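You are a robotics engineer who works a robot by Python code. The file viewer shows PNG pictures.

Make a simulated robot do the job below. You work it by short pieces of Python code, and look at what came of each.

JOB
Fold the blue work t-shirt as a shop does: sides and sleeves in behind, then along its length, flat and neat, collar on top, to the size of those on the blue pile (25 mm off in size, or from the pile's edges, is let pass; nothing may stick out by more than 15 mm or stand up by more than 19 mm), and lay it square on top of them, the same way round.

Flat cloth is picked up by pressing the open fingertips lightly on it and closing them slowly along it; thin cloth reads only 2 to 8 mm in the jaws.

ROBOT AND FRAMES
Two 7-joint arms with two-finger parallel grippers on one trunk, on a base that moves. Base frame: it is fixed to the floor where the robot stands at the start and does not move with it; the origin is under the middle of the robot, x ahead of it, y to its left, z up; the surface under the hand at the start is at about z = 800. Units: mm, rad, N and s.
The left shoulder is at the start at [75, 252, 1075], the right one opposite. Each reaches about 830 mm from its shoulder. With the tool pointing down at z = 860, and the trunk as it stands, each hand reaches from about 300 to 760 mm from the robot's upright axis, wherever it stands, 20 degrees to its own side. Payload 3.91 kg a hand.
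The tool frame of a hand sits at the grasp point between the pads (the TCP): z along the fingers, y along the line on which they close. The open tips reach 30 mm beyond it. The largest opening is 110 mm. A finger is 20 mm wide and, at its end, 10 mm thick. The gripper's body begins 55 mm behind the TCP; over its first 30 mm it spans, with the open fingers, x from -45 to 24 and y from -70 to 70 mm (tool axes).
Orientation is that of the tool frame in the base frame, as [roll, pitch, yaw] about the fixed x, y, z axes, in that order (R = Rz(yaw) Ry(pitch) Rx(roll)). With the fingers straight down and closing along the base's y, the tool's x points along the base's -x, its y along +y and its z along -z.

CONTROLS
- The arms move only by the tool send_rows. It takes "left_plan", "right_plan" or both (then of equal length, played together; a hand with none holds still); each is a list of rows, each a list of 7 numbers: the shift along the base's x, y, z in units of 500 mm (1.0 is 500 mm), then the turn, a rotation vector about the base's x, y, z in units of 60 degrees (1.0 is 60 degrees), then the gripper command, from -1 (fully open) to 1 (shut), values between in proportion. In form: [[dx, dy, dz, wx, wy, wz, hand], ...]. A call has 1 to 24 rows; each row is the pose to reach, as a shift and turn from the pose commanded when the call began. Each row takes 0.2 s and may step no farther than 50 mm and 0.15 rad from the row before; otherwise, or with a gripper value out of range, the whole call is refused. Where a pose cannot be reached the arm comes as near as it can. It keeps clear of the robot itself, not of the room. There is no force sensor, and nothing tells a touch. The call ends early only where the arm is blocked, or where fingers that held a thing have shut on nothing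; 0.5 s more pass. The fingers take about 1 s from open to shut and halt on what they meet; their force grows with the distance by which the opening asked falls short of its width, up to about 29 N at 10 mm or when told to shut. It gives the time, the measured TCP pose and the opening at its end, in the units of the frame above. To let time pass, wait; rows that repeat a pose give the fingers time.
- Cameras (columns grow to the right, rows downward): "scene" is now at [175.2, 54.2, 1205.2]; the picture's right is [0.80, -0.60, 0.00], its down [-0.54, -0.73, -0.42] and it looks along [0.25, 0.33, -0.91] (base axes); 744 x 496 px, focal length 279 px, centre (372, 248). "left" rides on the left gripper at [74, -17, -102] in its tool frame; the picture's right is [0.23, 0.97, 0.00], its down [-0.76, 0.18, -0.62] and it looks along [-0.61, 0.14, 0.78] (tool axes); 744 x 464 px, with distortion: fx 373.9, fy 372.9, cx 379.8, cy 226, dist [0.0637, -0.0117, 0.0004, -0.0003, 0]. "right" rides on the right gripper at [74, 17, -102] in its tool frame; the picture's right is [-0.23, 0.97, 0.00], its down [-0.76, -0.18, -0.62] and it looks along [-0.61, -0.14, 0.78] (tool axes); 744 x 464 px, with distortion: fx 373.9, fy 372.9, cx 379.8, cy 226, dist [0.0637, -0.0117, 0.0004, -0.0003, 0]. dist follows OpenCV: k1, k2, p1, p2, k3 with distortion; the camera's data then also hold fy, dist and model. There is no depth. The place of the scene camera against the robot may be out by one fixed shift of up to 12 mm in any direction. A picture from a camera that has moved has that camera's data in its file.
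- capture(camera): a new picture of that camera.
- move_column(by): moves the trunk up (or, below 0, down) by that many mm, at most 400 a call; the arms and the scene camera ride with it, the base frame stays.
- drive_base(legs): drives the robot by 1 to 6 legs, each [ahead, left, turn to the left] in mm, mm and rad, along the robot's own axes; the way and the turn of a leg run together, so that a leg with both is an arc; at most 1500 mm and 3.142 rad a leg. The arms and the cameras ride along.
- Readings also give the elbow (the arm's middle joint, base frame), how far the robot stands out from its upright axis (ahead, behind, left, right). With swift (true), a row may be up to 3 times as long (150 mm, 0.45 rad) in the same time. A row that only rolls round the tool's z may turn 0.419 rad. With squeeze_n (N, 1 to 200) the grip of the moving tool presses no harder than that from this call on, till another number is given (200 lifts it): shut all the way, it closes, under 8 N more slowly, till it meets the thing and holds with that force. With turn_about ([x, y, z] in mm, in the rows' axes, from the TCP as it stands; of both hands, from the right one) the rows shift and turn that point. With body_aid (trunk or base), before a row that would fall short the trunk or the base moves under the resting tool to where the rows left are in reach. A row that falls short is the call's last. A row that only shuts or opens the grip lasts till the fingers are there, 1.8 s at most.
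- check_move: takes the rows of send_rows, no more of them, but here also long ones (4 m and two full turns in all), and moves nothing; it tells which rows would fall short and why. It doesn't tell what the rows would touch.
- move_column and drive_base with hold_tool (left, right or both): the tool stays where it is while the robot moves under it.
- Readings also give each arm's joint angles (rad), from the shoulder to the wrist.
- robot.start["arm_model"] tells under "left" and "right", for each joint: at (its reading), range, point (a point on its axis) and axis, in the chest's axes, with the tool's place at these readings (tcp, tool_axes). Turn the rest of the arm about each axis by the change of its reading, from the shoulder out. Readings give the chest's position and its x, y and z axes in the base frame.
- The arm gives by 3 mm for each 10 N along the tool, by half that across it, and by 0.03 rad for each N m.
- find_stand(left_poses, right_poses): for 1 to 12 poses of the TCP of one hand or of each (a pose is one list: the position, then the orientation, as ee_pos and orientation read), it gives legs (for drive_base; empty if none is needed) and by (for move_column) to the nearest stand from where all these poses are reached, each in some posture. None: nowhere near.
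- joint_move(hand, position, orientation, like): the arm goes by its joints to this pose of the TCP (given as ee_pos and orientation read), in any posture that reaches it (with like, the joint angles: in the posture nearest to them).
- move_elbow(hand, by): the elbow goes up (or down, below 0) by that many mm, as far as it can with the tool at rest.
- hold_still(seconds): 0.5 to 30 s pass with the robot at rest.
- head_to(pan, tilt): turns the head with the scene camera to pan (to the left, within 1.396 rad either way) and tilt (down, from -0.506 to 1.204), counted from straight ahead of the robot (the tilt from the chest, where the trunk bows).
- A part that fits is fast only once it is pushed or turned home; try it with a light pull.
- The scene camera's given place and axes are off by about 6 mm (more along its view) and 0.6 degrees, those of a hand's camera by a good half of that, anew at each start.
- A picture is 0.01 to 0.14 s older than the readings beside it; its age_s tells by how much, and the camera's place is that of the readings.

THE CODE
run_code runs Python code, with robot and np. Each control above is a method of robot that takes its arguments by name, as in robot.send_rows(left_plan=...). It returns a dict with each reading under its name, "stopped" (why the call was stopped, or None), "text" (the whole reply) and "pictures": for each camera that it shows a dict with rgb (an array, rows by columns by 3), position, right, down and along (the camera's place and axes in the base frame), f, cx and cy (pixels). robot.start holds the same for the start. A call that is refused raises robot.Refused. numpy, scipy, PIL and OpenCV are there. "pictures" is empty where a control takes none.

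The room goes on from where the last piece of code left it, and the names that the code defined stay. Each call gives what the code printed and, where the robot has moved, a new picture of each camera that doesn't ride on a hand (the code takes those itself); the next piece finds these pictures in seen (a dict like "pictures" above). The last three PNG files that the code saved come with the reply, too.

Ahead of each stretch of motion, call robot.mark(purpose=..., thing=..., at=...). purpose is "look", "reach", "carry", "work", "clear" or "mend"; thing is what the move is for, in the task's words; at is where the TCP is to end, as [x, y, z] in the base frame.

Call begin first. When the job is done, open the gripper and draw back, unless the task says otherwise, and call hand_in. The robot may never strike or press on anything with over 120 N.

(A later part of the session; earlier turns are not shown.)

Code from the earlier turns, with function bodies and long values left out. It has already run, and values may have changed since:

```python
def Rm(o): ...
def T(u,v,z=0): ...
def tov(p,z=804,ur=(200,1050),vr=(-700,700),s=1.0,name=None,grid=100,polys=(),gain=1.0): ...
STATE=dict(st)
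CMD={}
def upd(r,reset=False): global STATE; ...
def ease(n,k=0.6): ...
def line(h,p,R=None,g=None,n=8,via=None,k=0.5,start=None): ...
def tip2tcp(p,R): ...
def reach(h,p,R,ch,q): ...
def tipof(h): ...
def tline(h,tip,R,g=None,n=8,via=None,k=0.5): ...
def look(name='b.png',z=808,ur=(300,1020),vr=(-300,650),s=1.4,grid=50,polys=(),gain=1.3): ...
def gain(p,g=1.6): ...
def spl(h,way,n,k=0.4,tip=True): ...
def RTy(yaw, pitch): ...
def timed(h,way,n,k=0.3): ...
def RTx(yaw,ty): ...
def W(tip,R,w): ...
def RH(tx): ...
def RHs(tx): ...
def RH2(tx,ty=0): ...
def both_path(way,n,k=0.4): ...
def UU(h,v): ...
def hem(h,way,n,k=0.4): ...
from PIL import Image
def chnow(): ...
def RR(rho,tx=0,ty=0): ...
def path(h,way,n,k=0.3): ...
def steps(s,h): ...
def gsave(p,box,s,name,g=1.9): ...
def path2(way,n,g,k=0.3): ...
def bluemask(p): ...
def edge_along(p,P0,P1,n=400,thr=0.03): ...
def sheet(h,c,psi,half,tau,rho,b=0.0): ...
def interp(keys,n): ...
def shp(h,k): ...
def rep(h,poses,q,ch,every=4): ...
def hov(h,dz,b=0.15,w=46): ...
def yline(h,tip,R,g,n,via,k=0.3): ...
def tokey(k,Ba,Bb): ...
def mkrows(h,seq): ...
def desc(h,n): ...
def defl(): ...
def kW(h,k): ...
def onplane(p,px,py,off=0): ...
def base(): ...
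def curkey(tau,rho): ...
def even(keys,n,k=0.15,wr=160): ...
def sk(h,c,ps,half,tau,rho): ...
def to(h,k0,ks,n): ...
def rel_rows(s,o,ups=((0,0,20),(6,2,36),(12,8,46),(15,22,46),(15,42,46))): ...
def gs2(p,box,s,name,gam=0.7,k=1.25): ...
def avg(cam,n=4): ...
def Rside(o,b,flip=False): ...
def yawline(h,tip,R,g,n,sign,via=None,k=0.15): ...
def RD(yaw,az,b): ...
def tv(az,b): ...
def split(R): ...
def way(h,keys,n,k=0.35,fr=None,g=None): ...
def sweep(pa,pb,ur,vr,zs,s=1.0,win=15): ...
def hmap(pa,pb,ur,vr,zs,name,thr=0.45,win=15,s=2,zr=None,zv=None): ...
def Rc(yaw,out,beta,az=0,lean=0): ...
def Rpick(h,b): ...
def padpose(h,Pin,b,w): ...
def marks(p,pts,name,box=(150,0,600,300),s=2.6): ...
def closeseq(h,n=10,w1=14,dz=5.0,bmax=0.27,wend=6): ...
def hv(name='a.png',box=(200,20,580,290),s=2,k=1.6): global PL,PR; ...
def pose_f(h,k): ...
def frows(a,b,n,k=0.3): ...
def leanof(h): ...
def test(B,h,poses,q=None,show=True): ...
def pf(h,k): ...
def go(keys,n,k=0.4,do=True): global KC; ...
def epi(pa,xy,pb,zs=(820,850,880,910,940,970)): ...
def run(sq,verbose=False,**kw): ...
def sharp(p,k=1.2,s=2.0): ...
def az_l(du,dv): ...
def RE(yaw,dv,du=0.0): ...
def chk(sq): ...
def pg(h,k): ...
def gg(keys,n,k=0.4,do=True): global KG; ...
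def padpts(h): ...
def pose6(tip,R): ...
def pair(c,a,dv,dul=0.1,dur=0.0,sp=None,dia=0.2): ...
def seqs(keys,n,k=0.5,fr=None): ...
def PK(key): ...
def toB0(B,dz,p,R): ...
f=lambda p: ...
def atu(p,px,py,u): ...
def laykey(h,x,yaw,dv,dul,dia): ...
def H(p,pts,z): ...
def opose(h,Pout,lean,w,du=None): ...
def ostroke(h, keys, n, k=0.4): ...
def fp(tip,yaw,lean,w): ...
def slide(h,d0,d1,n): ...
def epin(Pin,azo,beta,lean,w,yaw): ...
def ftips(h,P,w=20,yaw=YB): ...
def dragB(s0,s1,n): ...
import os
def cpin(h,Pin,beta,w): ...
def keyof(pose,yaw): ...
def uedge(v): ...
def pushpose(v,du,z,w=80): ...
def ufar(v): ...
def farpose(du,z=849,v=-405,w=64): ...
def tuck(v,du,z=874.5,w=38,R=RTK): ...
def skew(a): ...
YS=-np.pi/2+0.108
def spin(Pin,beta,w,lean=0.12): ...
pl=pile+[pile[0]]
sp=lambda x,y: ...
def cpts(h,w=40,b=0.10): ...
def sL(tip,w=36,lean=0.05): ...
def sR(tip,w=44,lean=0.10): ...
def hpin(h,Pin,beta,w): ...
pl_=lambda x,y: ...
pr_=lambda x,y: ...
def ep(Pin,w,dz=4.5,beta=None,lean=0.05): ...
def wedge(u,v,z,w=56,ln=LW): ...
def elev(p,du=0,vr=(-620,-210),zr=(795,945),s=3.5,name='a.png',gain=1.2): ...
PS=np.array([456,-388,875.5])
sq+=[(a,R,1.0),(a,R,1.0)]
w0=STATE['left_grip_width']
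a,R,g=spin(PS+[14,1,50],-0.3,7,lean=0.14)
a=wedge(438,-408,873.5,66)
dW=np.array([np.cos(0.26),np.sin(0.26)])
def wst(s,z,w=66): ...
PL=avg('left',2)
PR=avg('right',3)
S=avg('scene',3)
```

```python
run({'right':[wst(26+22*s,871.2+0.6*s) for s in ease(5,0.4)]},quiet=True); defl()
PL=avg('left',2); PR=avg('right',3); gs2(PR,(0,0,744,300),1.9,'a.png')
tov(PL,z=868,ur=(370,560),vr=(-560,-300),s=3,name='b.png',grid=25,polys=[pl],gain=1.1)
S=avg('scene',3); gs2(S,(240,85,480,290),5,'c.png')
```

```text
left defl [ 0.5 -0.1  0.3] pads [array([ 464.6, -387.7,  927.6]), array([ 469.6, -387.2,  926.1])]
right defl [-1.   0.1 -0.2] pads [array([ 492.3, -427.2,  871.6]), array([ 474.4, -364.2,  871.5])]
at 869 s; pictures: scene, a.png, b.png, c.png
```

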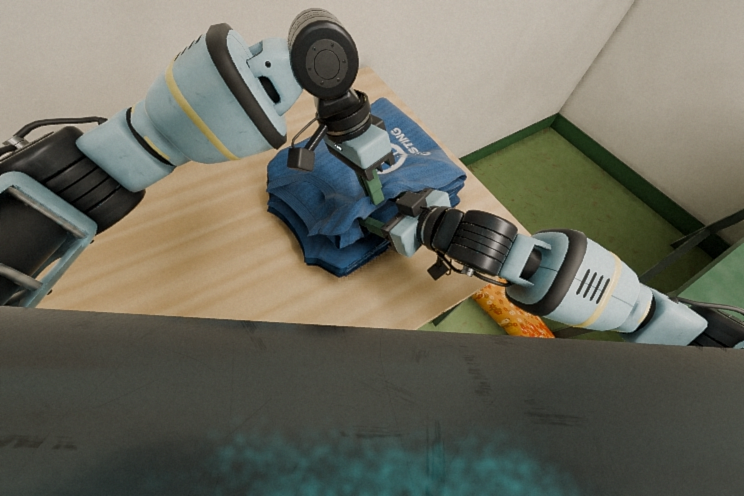

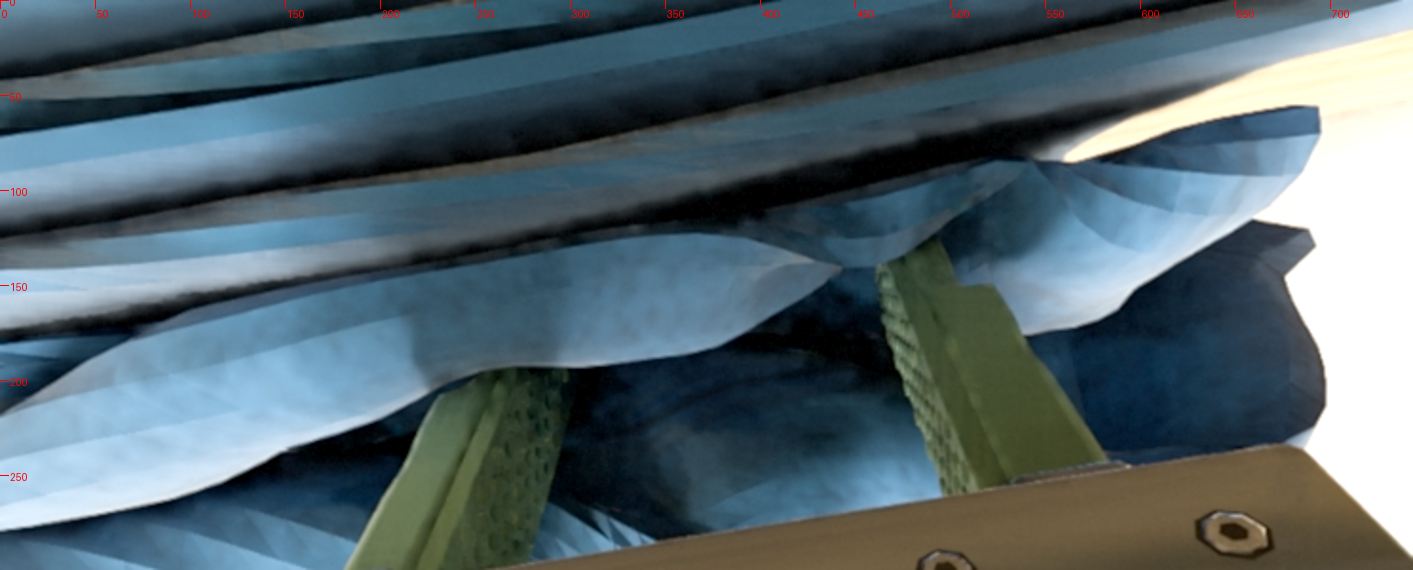

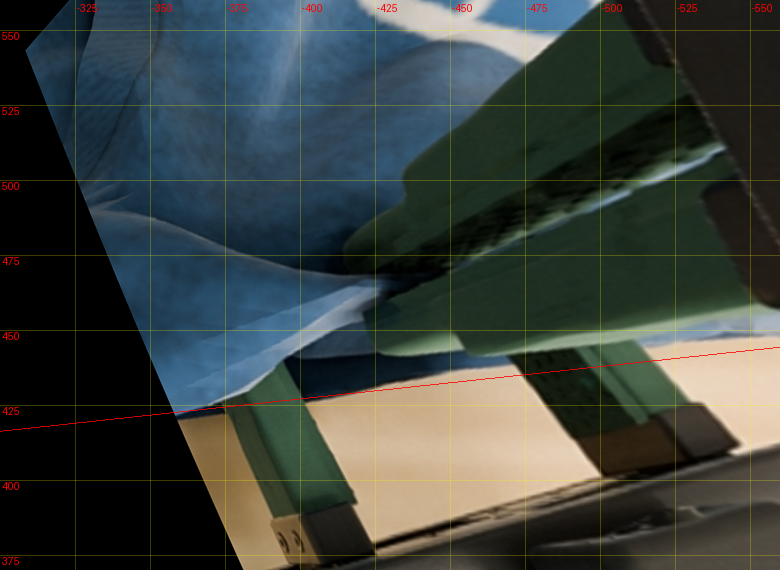

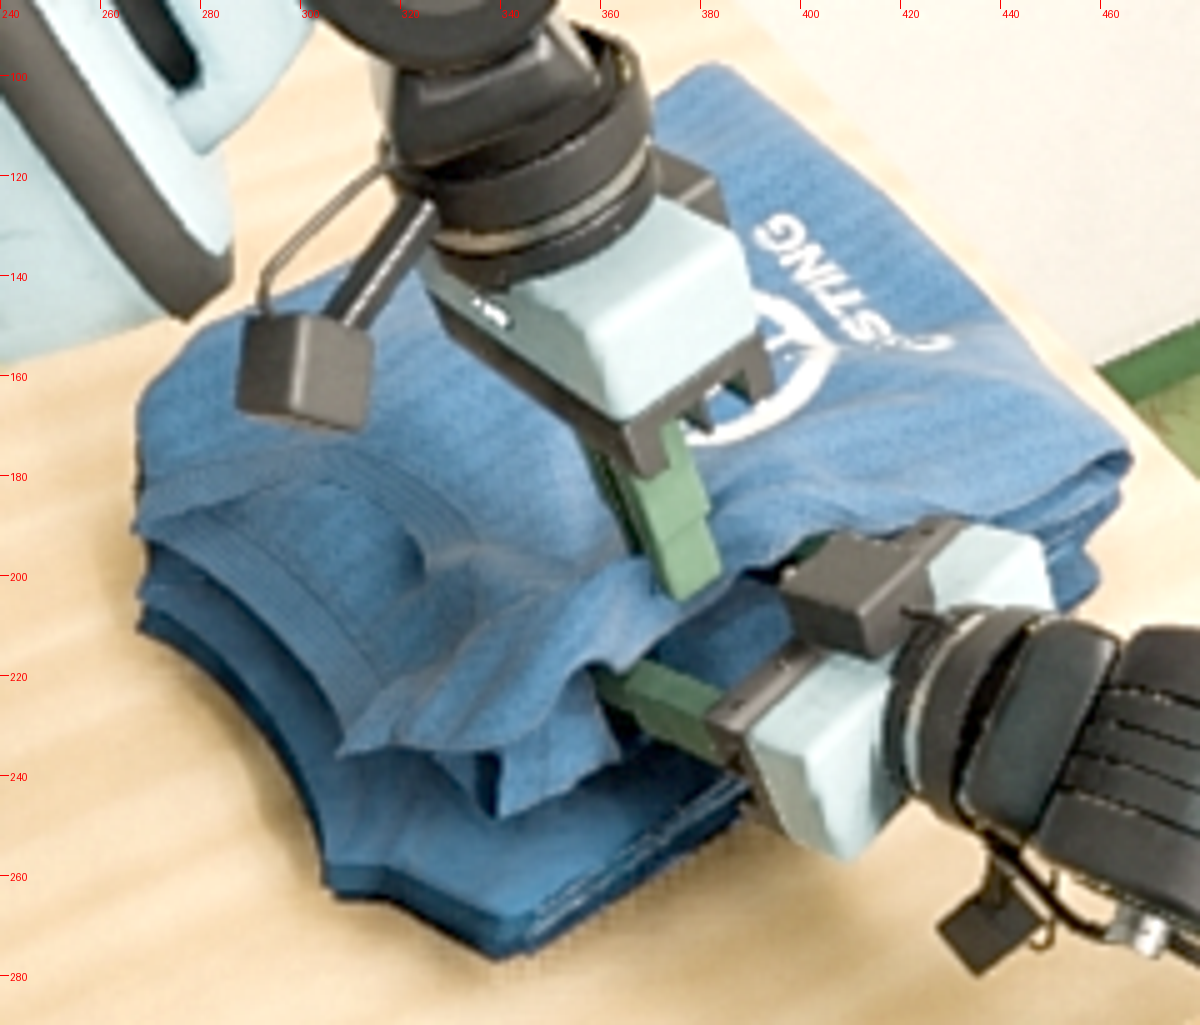

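```python
run({'right':[wst(48,870.4)]+[wst(48-21*s,870.2) for s in ease(5,0.4)]},quiet=True); defl()
PL=avg('left',2); PR=avg('right',3); gs2(PR,(0,0,744,300),1.9,'a.png')
tov(PL,z=868,ur=(370,560),vr=(-560,-300),s=3,name='b.png',grid=25,polys=[pl],gain=1.1)
S=avg('scene',3); gs2(S,(240,85,480,290),5,'c.png')
```

```text
left defl [ 0.5 -0.1  0.3] pads [array([ 464.6, -387.7,  927.6]), array([ 469.6, -387.2,  926.1])]
right defl [-1.   0.5  0.1] pads [array([ 472.1, -432.2,  870.4]), array([ 454.2, -369.2,  870.2])]
at 873 s; pictures: scene, a.png, b.png, c.png
```

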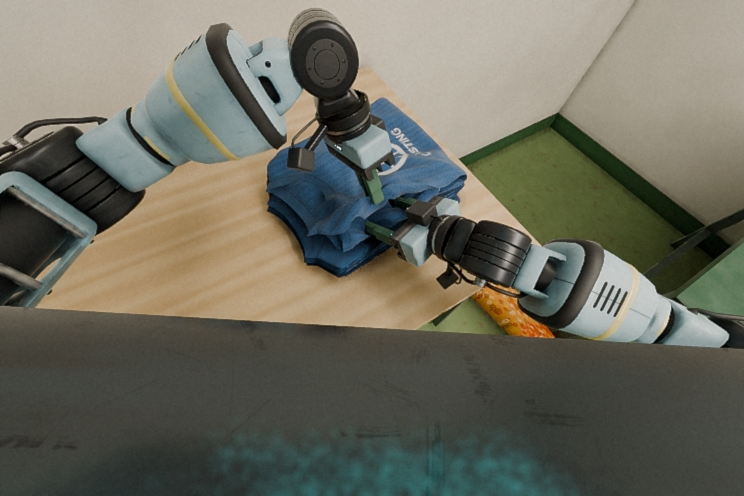

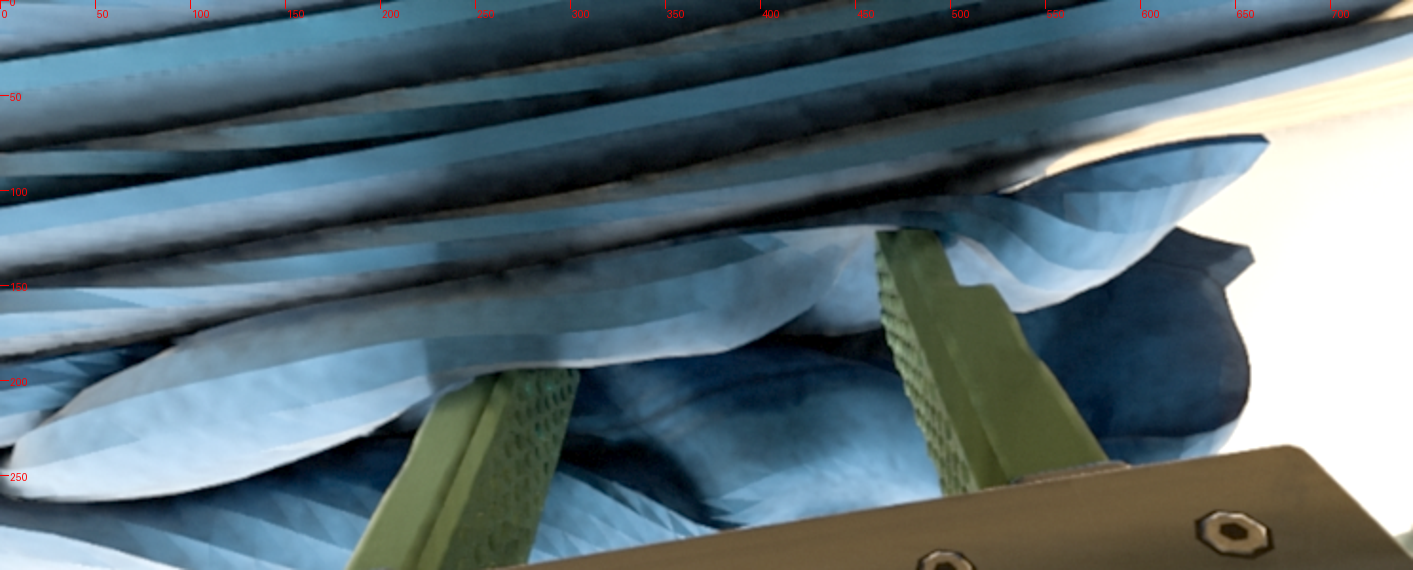

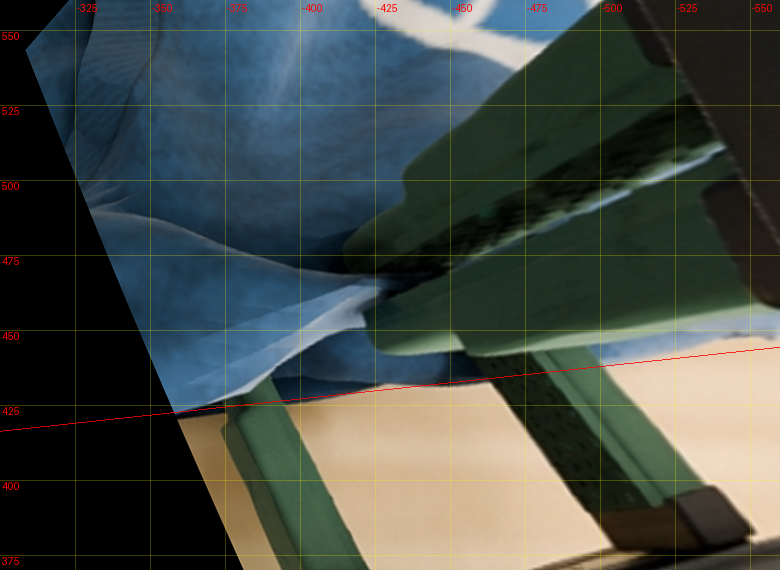

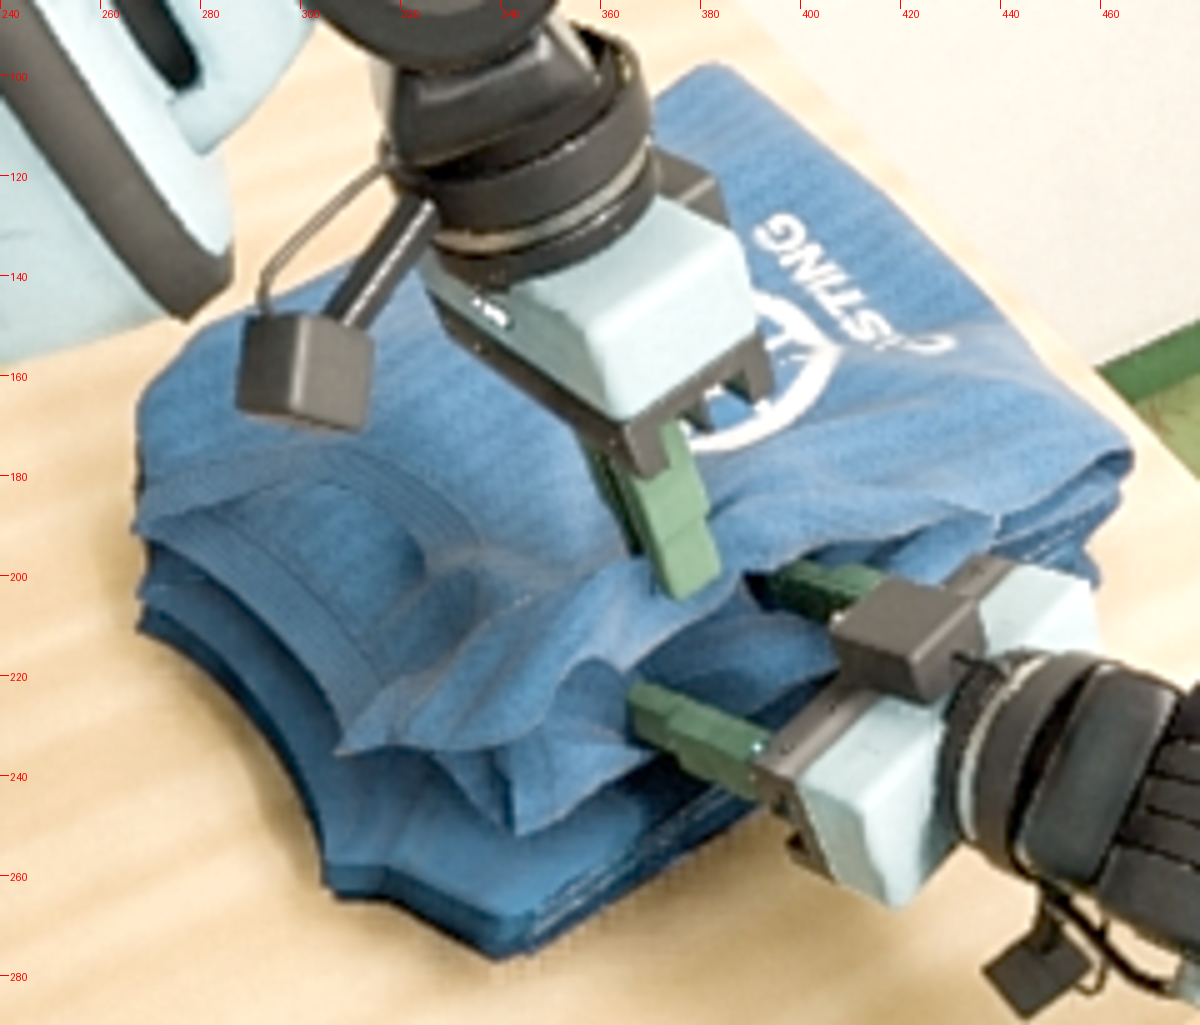

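```python
run({'right':[wst(27,868.8),wst(26.5,868.2)]+[wst(26.5-10*s,868.2) for s in ease(3,0.4)]},quiet=True); defl()
PL=avg('left',2); tov(PL,z=868,ur=(370,560),vr=(-560,-300),s=3,name='a.png',grid=25,polys=[pl],gain=1.1)
run({'right':[wst(16.5,873),wst(15,881),wst(10,890),wst(-2,897),wst(-20,900),wst(-36,899),wst(-46,897)]},quiet=True)
PL=avg('left',2); tov(PL,z=868,ur=(370,560),vr=(-560,-300),s=3,name='b.png',grid=25,polys=[pl],gain=1.1)
Image.fromarray(np.hstack([np.array(Image.open('a.png')),np.array(Image.open('b.png'))])).save('b.png')
PR=avg('right',3); elev(PR,0,vr=(-600,-240),zr=(835,955),s=4)
S60=S=avg('scene',3); gs2(S,(240,85,480,290),5,'c.png')
```

```text
left defl [ 0.5 -0.   0.2] pads [array([ 464.7, -387.6,  927.5]), array([ 469.6, -387.1,  926. ])]
right defl [0.1 0.2 0.6] pads [array([ 463.1, -435.1,  869. ]), array([ 445.2, -372.1,  868.7])]
at 877 s; pictures: scene, b.png, a.png, c.png
```

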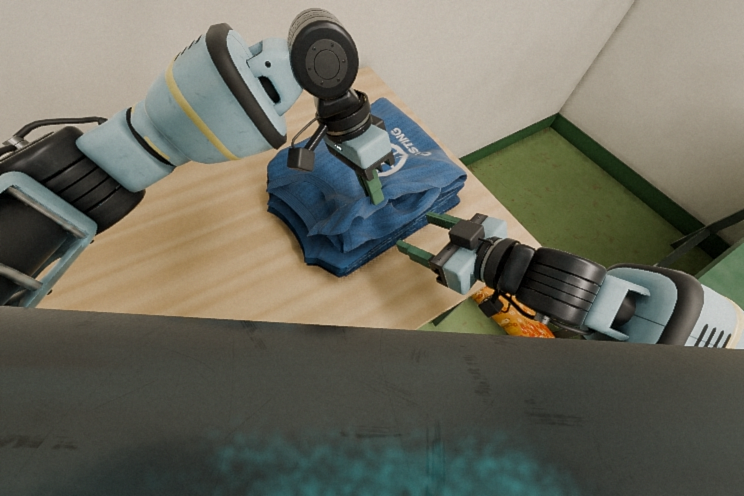

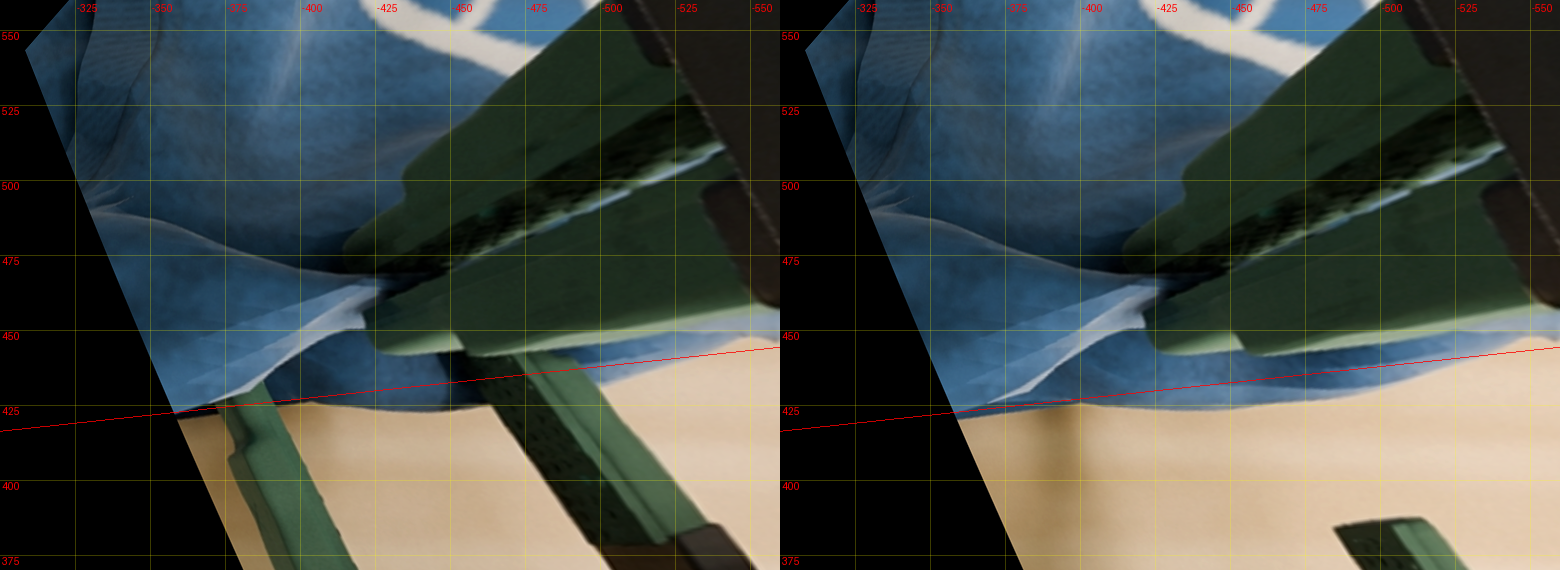

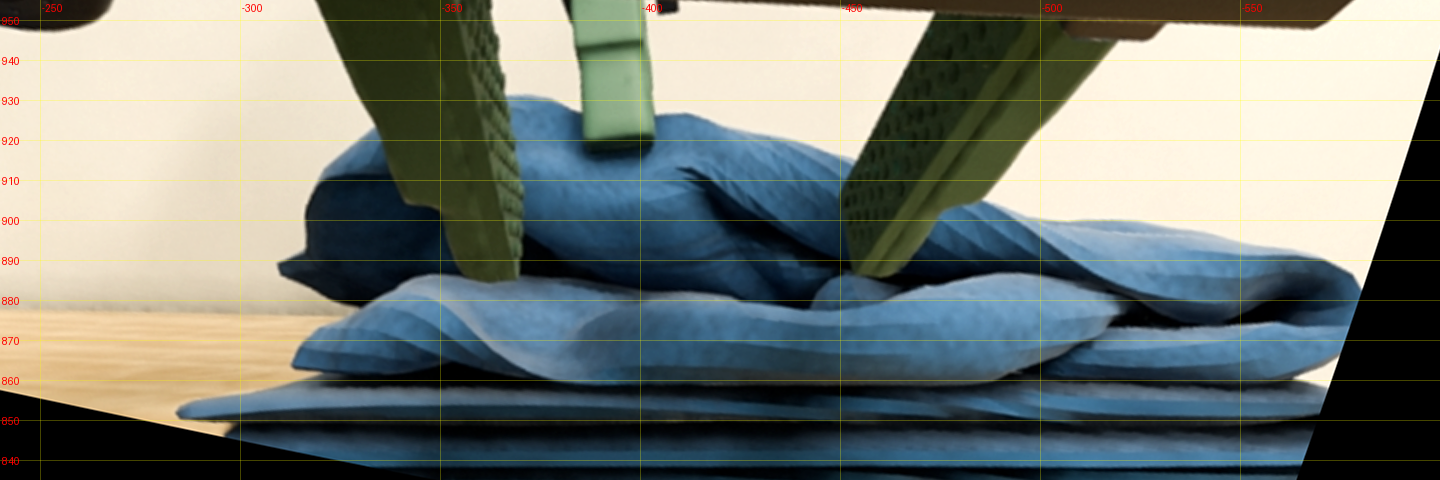

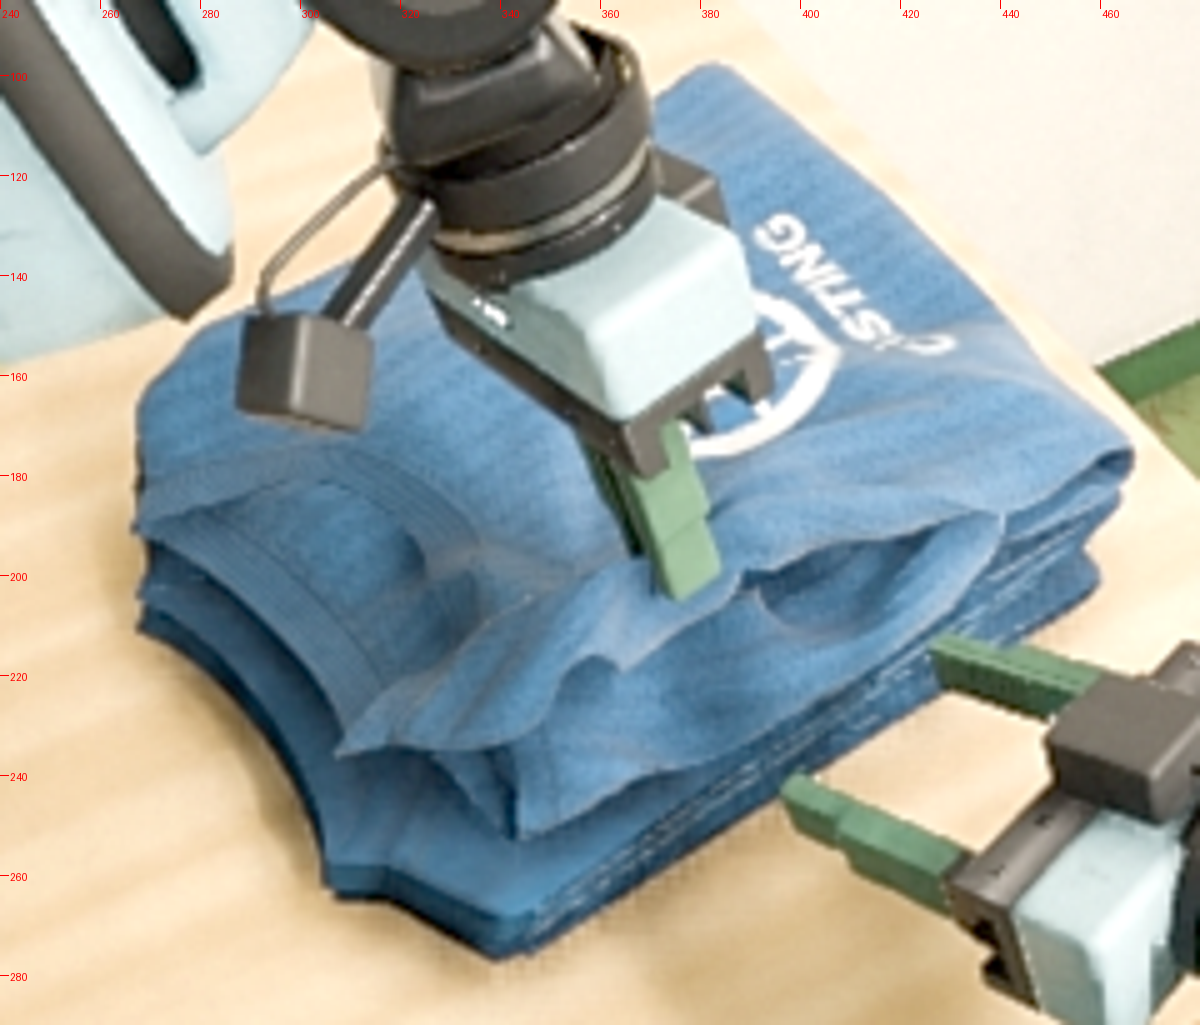

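```python
def wp(u,v,z,w=36,ln=0.8,az=0.12): return fp([u,v,z],az,ln,w)
s=line('right',*wp(426,-472,899),n=6,k=0.4)
s+=[wp(433,-471,889),wp(441,-470,878),wp(447,-470,870),wp(449,-470,867.3),wp(449,-470,867.3)]
run({'right':s},quiet=True); defl()
s=[wp(447,-470,876),wp(440,-466,892),wp(428,-448,903),wp(421,-415,906),wp(420,-388,903),wp(423,-379,897),wp(430,-378,888),wp(438,-377,877),wp(443,-377,870),wp(445,-377,867.3),wp(445,-377,867.3)]
run({'right':s},quiet=True); defl()
a=wedge(385,-405,897,60)
run({'right':line('right',*a,n=7,via=wp(438,-377,905)[0],k=0.5)},quiet=True)
PL=avg('left',2); tov(PL,z=868,ur=(370,560),vr=(-560,-300),s=3,name='b.png',grid=25,polys=[pl],gain=1.1)
PR=avg('right',3); elev(PR,0,vr=(-600,-240),zr=(835,955),s=4)
S61=S=avg('scene',3); gs2(S,(240,85,480,290),5,'c.png')
```

```text
left defl [ 0.3 -0.1  0.4] pads [array([ 464.4, -387.7,  927.7]), array([ 469.4, -387.1,  926.2])]
right defl [-0.8  0.3  0.1] pads [array([ 450.4, -487.3,  867.4]), array([ 446.2, -451.9,  867.5])]
left defl [ 0.4 -0.1  0.4] pads [array([ 464.5, -387.7,  927.7]), array([ 469.5, -387.1,  926.2])]
right defl [-0.4  0.3  0.1] pads [array([ 446.7, -394.4,  867.4]), array([ 442.5, -359. ,  867.4])]
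at 884 s; pictures: scene, b.png, a.png, c.png
```

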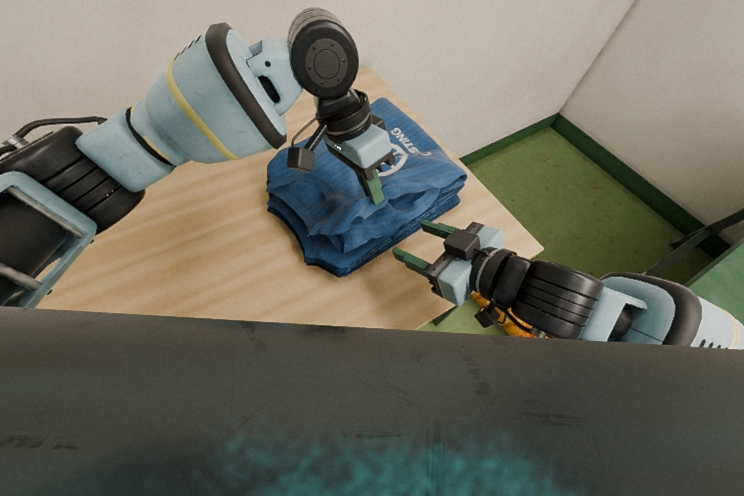

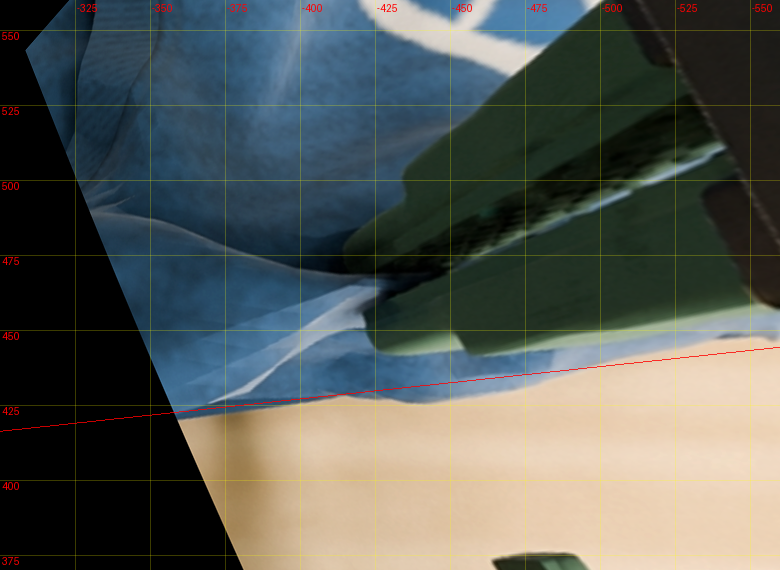

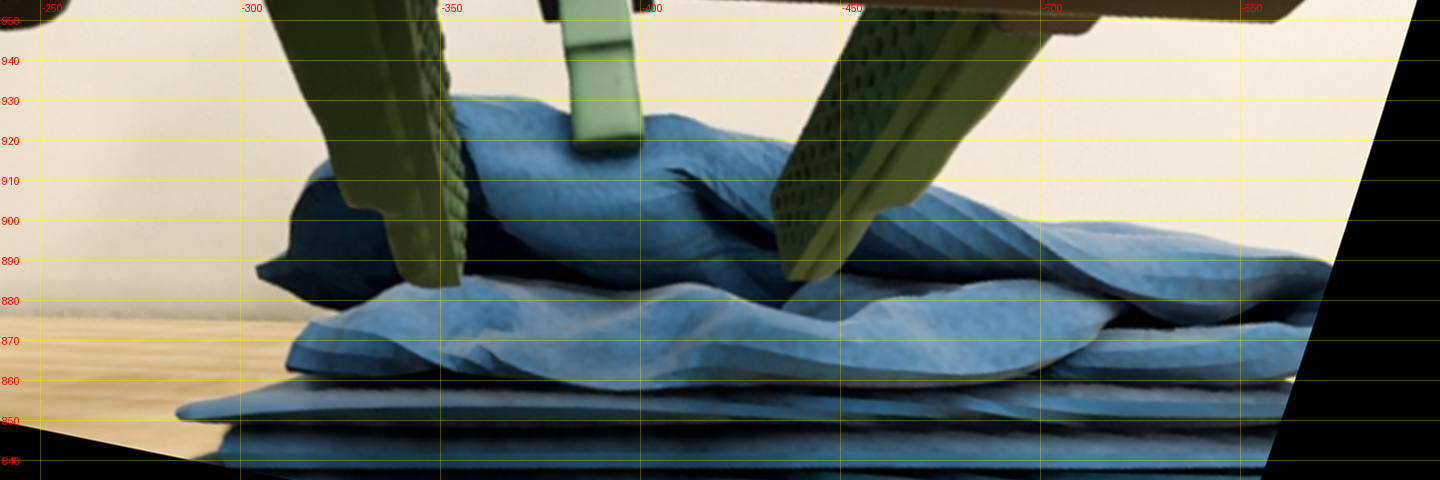

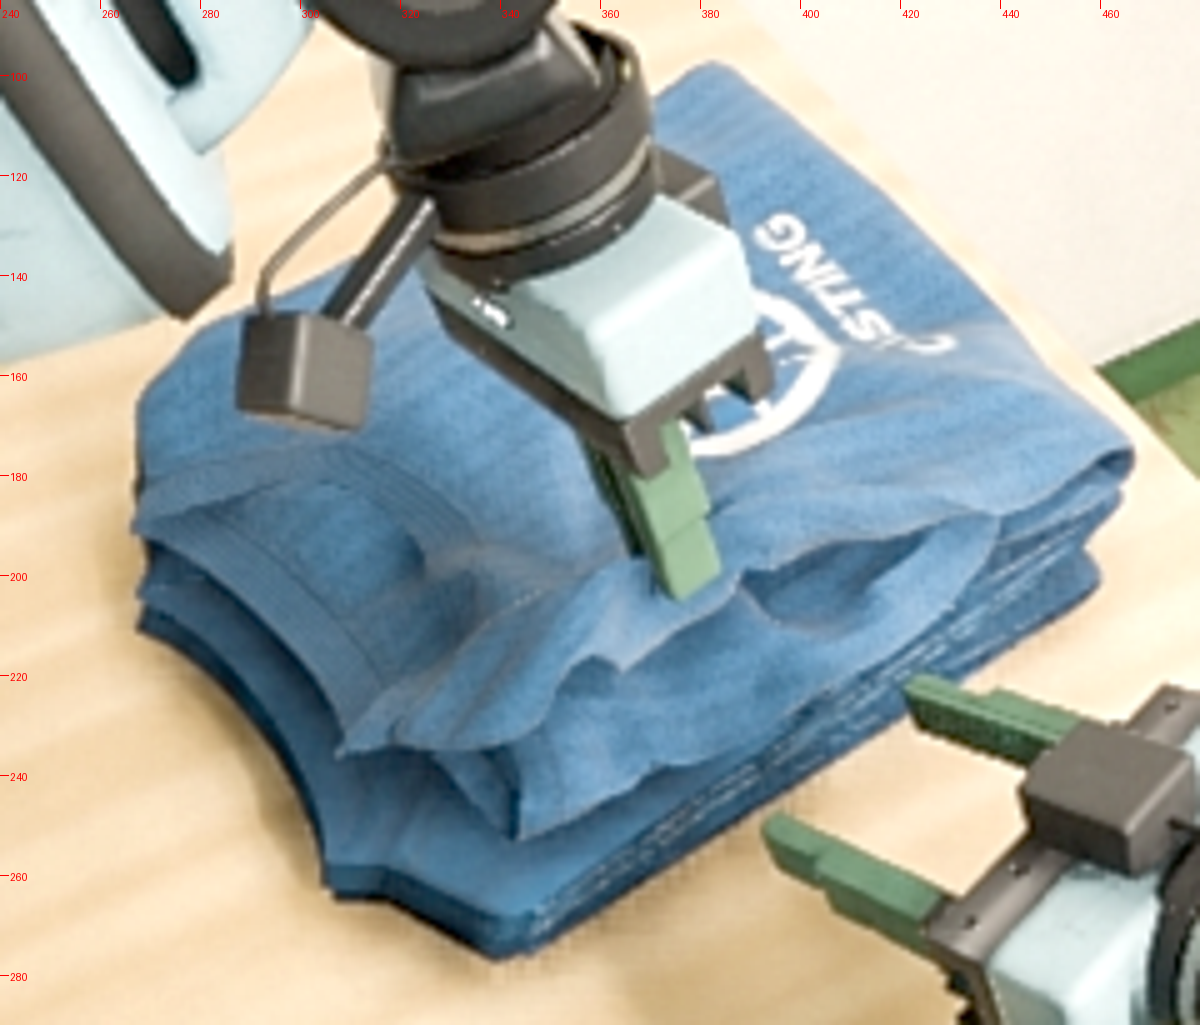

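```python
a2,R2,_=spin([446,-385,888],0.22,7,lean=0.14); a1,R1,_=spin([444,-385,925],0.0,7,lean=0.14)
robot.mark(purpose='work',thing="front's edge of the blue t-shirt, laid over the tucked side",at=[float(x) for x in T(*a2)])
run({'left':tline('left',a2+30*R2[:,2],R2,1.0,n=8,via=a1+30*R1[:,2],k=0.5)},quiet=True); print(STATE['left_grip_width'])
P0=np.array([446,-385,886.])
sq=[spin(P0,0.16,15,0.14),spin(P0+[-1,0,-2],0.08,28,0.14),spin(P0+[-8,0,-3],0.04,34,0.13),spin(P0+[-16,0,-3],0.03,36,0.12),spin(P0+[-22,0,-2],0.03,36,0.12),spin(P0+[-22,0,14],0.02,38,0.12),spin(P0+[-8,0,36],0.0,38,0.12),spin(P0+[10,0,52],0.0,38,0.12),spin(P0+[22,0,58],0.0,38,0.12)]
robot.mark(purpose='clear',thing="front's edge of the blue t-shirt",at=[float(x) for x in T(*sq[-1][0])])
run({'left':sq},quiet=True)
PL62=PL=avg('left',3); tov(PL,z=880,ur=(370,640),vr=(-600,-300),s=2.6,name='b.png',grid=25,polys=[pl],gain=1.1)
PR62=PR=avg('right',3); elev(PR,0,vr=(-600,-240),zr=(835,935),s=4)
S62=S=avg('scene',4); gs2(S,(240,85,480,290),5,'c.png')
```

```text
5.2
at 888 s; pictures: scene, b.png, a.png, c.png
```

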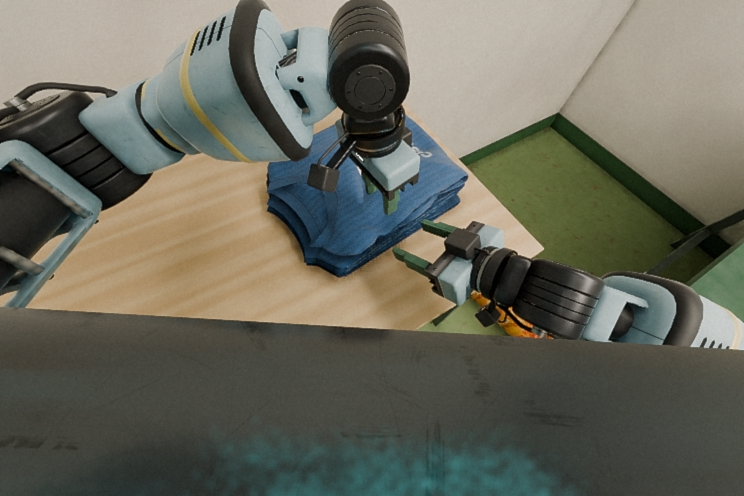

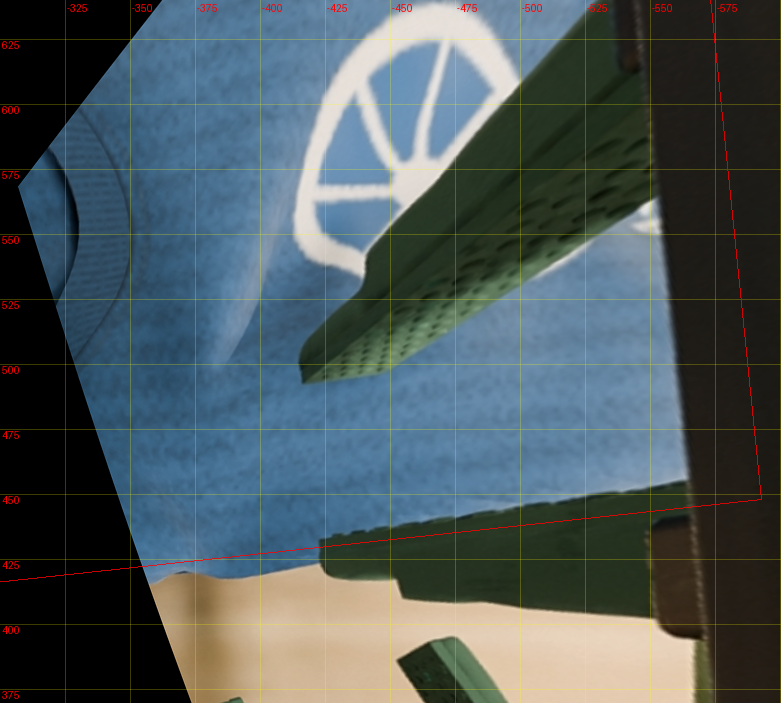

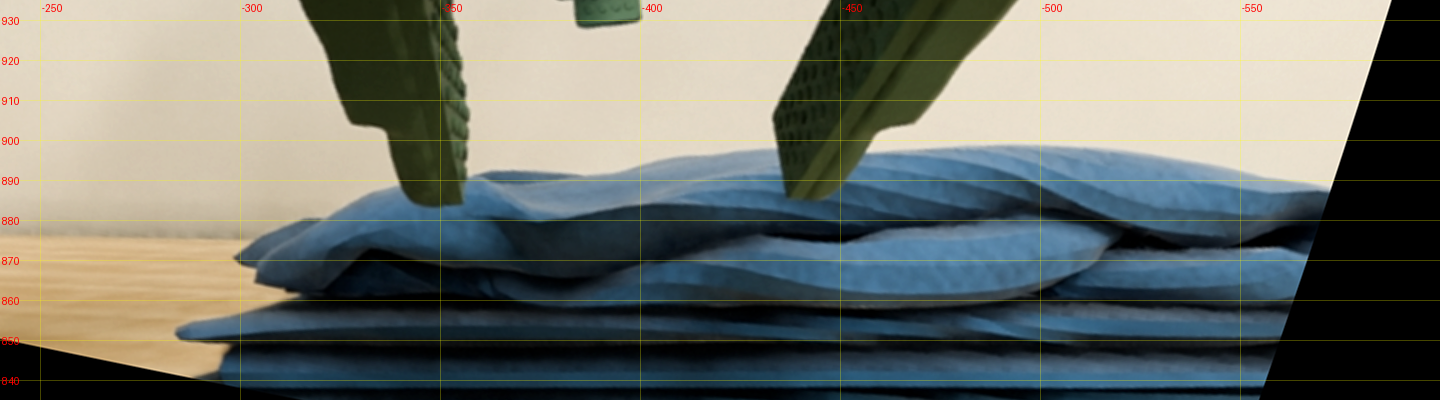

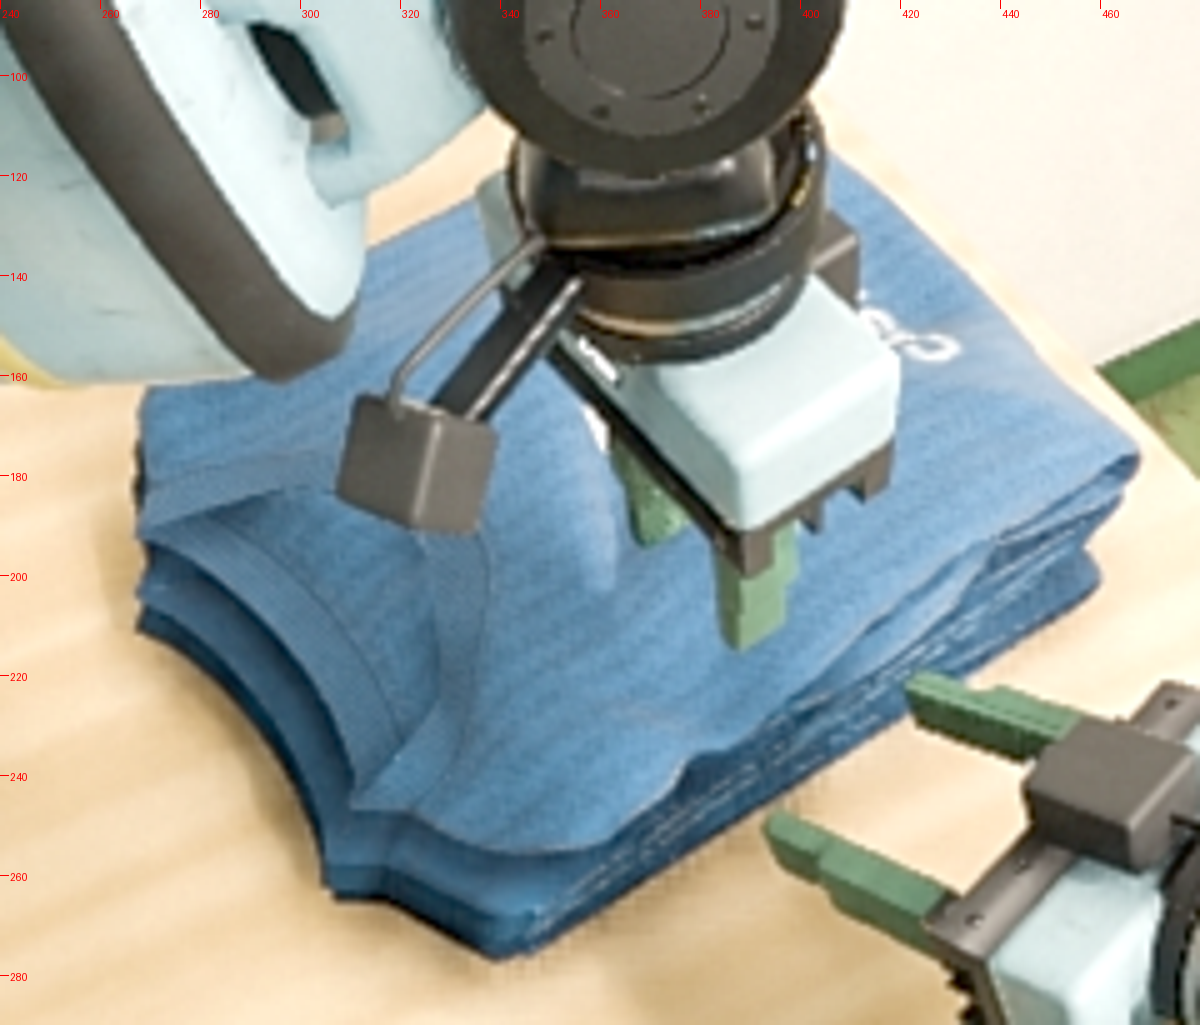

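```python
CMD['left']=[np.array(STATE['left_ee_pos']),Rm(STATE['left_orientation']),CMD['left'][2]]
def pt(v,z,du=34,w=40,lean=0.2): return fp([uedge(v)+du,v,z],YS,lean,w)
def pat(v,z,du=34,lean=0.2,w=40,top=904): return [pt(v,top,du-2,w,lean),pt(v,892,du-1,w,lean),pt(v,881,du,w,lean),pt(v,z+1,du,w,lean),pt(v,z,du,w,lean)]
s=line('left',*pt(-488,915,32),n=7,k=0.4)+pat(-490,872.5)
print(chk({'left':s+[pt(-545,905,lean=0.3),pt(-560,873,lean=0.35)]}))
robot.mark(purpose='work',thing='near side of the blue t-shirt, pressed flat',at=[float(x) for x in T(*s[-1][0])])
run({'left':s},quiet=True); defl()
PR=avg('right',2); elev(PR,0,vr=(-600,-240),zr=(835,935),s=4,name='a.png')
s=[pt(-490,881),pt(-489,895),pt(-480,908),pt(-462,913),pt(-448,911)]+pat(-444,872.5)
run({'left':s},quiet=True); defl()
PR=avg('right',2); elev(PR,0,vr=(-600,-240),zr=(835,935),s=4,name='b.png')
Image.fromarray(np.vstack([np.array(Image.open('a.png')),np.array(Image.open('b.png'))])).save('b.png'); os.remove('a.png')
PL=avg('left',2); tov(PL,z=872,ur=(390,560),vr=(-600,-380),s=3.5,name='c.png',grid=25,polys=[pl],gain=1.1)
```

```text
every row is in reach
left defl [-0.7  0.5  2.3] pads [array([ 451.2, -491.6,  874.9]), array([ 489.1, -487.5,  874.7])]
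right defl [-1.2  0.2 -0.1] pads [array([ 392.2, -434.1,  896.9]), array([ 375.5, -375.6,  896.8])]
left defl [-0.2  0.4  1.8] pads [array([ 446.8, -445.7,  874.3]), array([ 484.7, -441.5,  874.3])]
right defl [-1.1  0.5  0.2] pads [array([ 392.3, -433.8,  897.2]), array([ 375.5, -375.3,  897.1])]
at 893 s; pictures: scene, b.png, c.png
```

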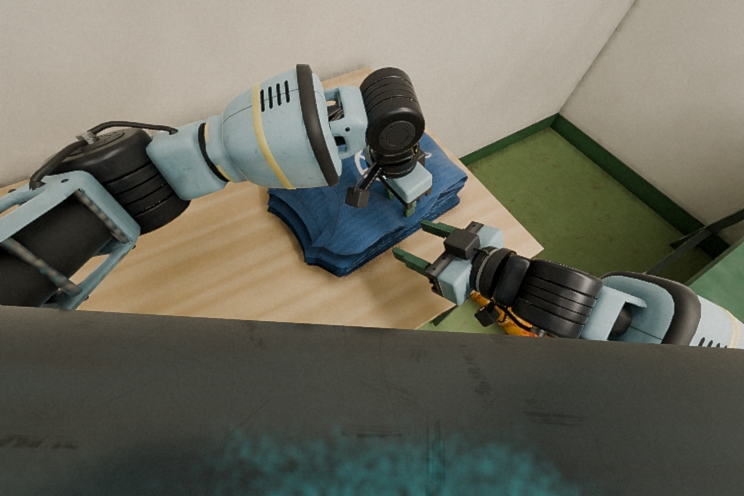

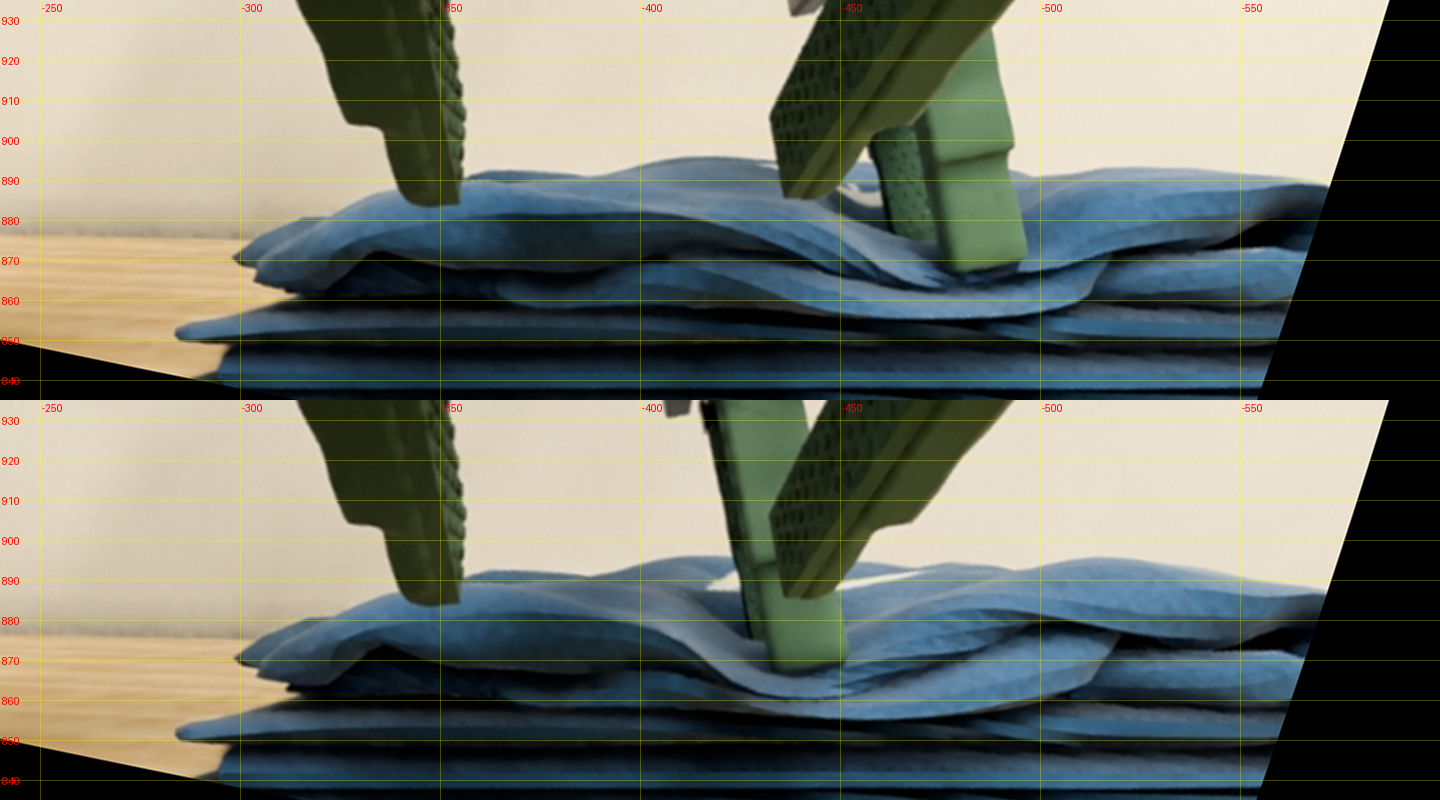

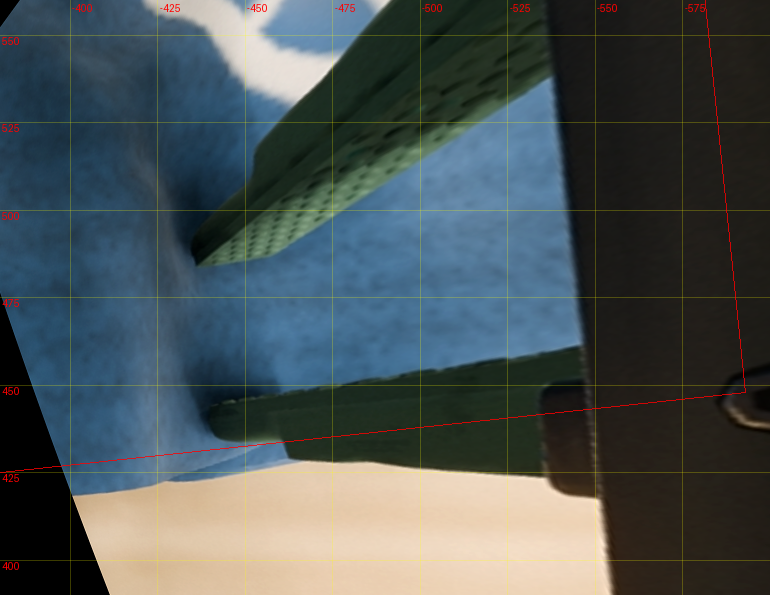

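```python
upd(robot.hold_still(seconds=2.0)); defl()
s=[pt(-444,881),pt(-445,896),pt(-460,910),pt(-485,914),pt(-510,912,lean=0.24)]+pat(-520,872.5,lean=0.25)+[pt(-520,872.5,lean=0.25)]*2
run({'left':s},quiet=True); defl()
PR=avg('right',2); elev(PR,0,vr=(-600,-240),zr=(835,935),s=4,name='a.png')
s=[pt(-520,881,lean=0.25),pt(-521,896,lean=0.25),pt(-530,908,lean=0.28),pt(-546,911,lean=0.3),pt(-560,909,lean=0.33)]+pat(-566,873,du=38,lean=0.35)+[pt(-566,873,38,lean=0.35)]*2
run({'left':s},quiet=True); defl()
PR=avg('right',2); elev(PR,0,vr=(-600,-240),zr=(835,935),s=4,name='b.png')
Image.fromarray(np.vstack([np.array(Image.open('a.png')),np.array(Image.open('b.png'))])).save('b.png'); os.remove('a.png')
S=avg('scene',4); gs2(S,(240,85,480,290),5,'c.png')
```

```text
left defl [-0.3  0.5  1.9] pads [array([ 446.7, -445.7,  874.4]), array([ 484.6, -441.5,  874.4])]
right defl [-1.2  0.5  0.2] pads [array([ 392.2, -433.8,  897.2]), array([ 375.4, -375.3,  897.1])]
left defl [-1.2  0.3  3.1] pads [array([ 454.1, -521.8,  875.6]), array([ 492. , -517.7,  875.7])]
right defl [-1.2  0.5  0.1] pads [array([ 392.2, -433.8,  897.1]), array([ 375.4, -375.3,  897. ])]
left defl [-0.6  0.5  2.6] pads [array([ 463.8, -567.8,  875.6]), array([ 501.4, -563.8,  875.8])]
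right defl [-1.2  0.7  0.1] pads [array([ 392.2, -433.6,  897.1]), array([ 375.5, -375.1,  897. ])]
at 903 s; pictures: scene, b.png, c.png
```

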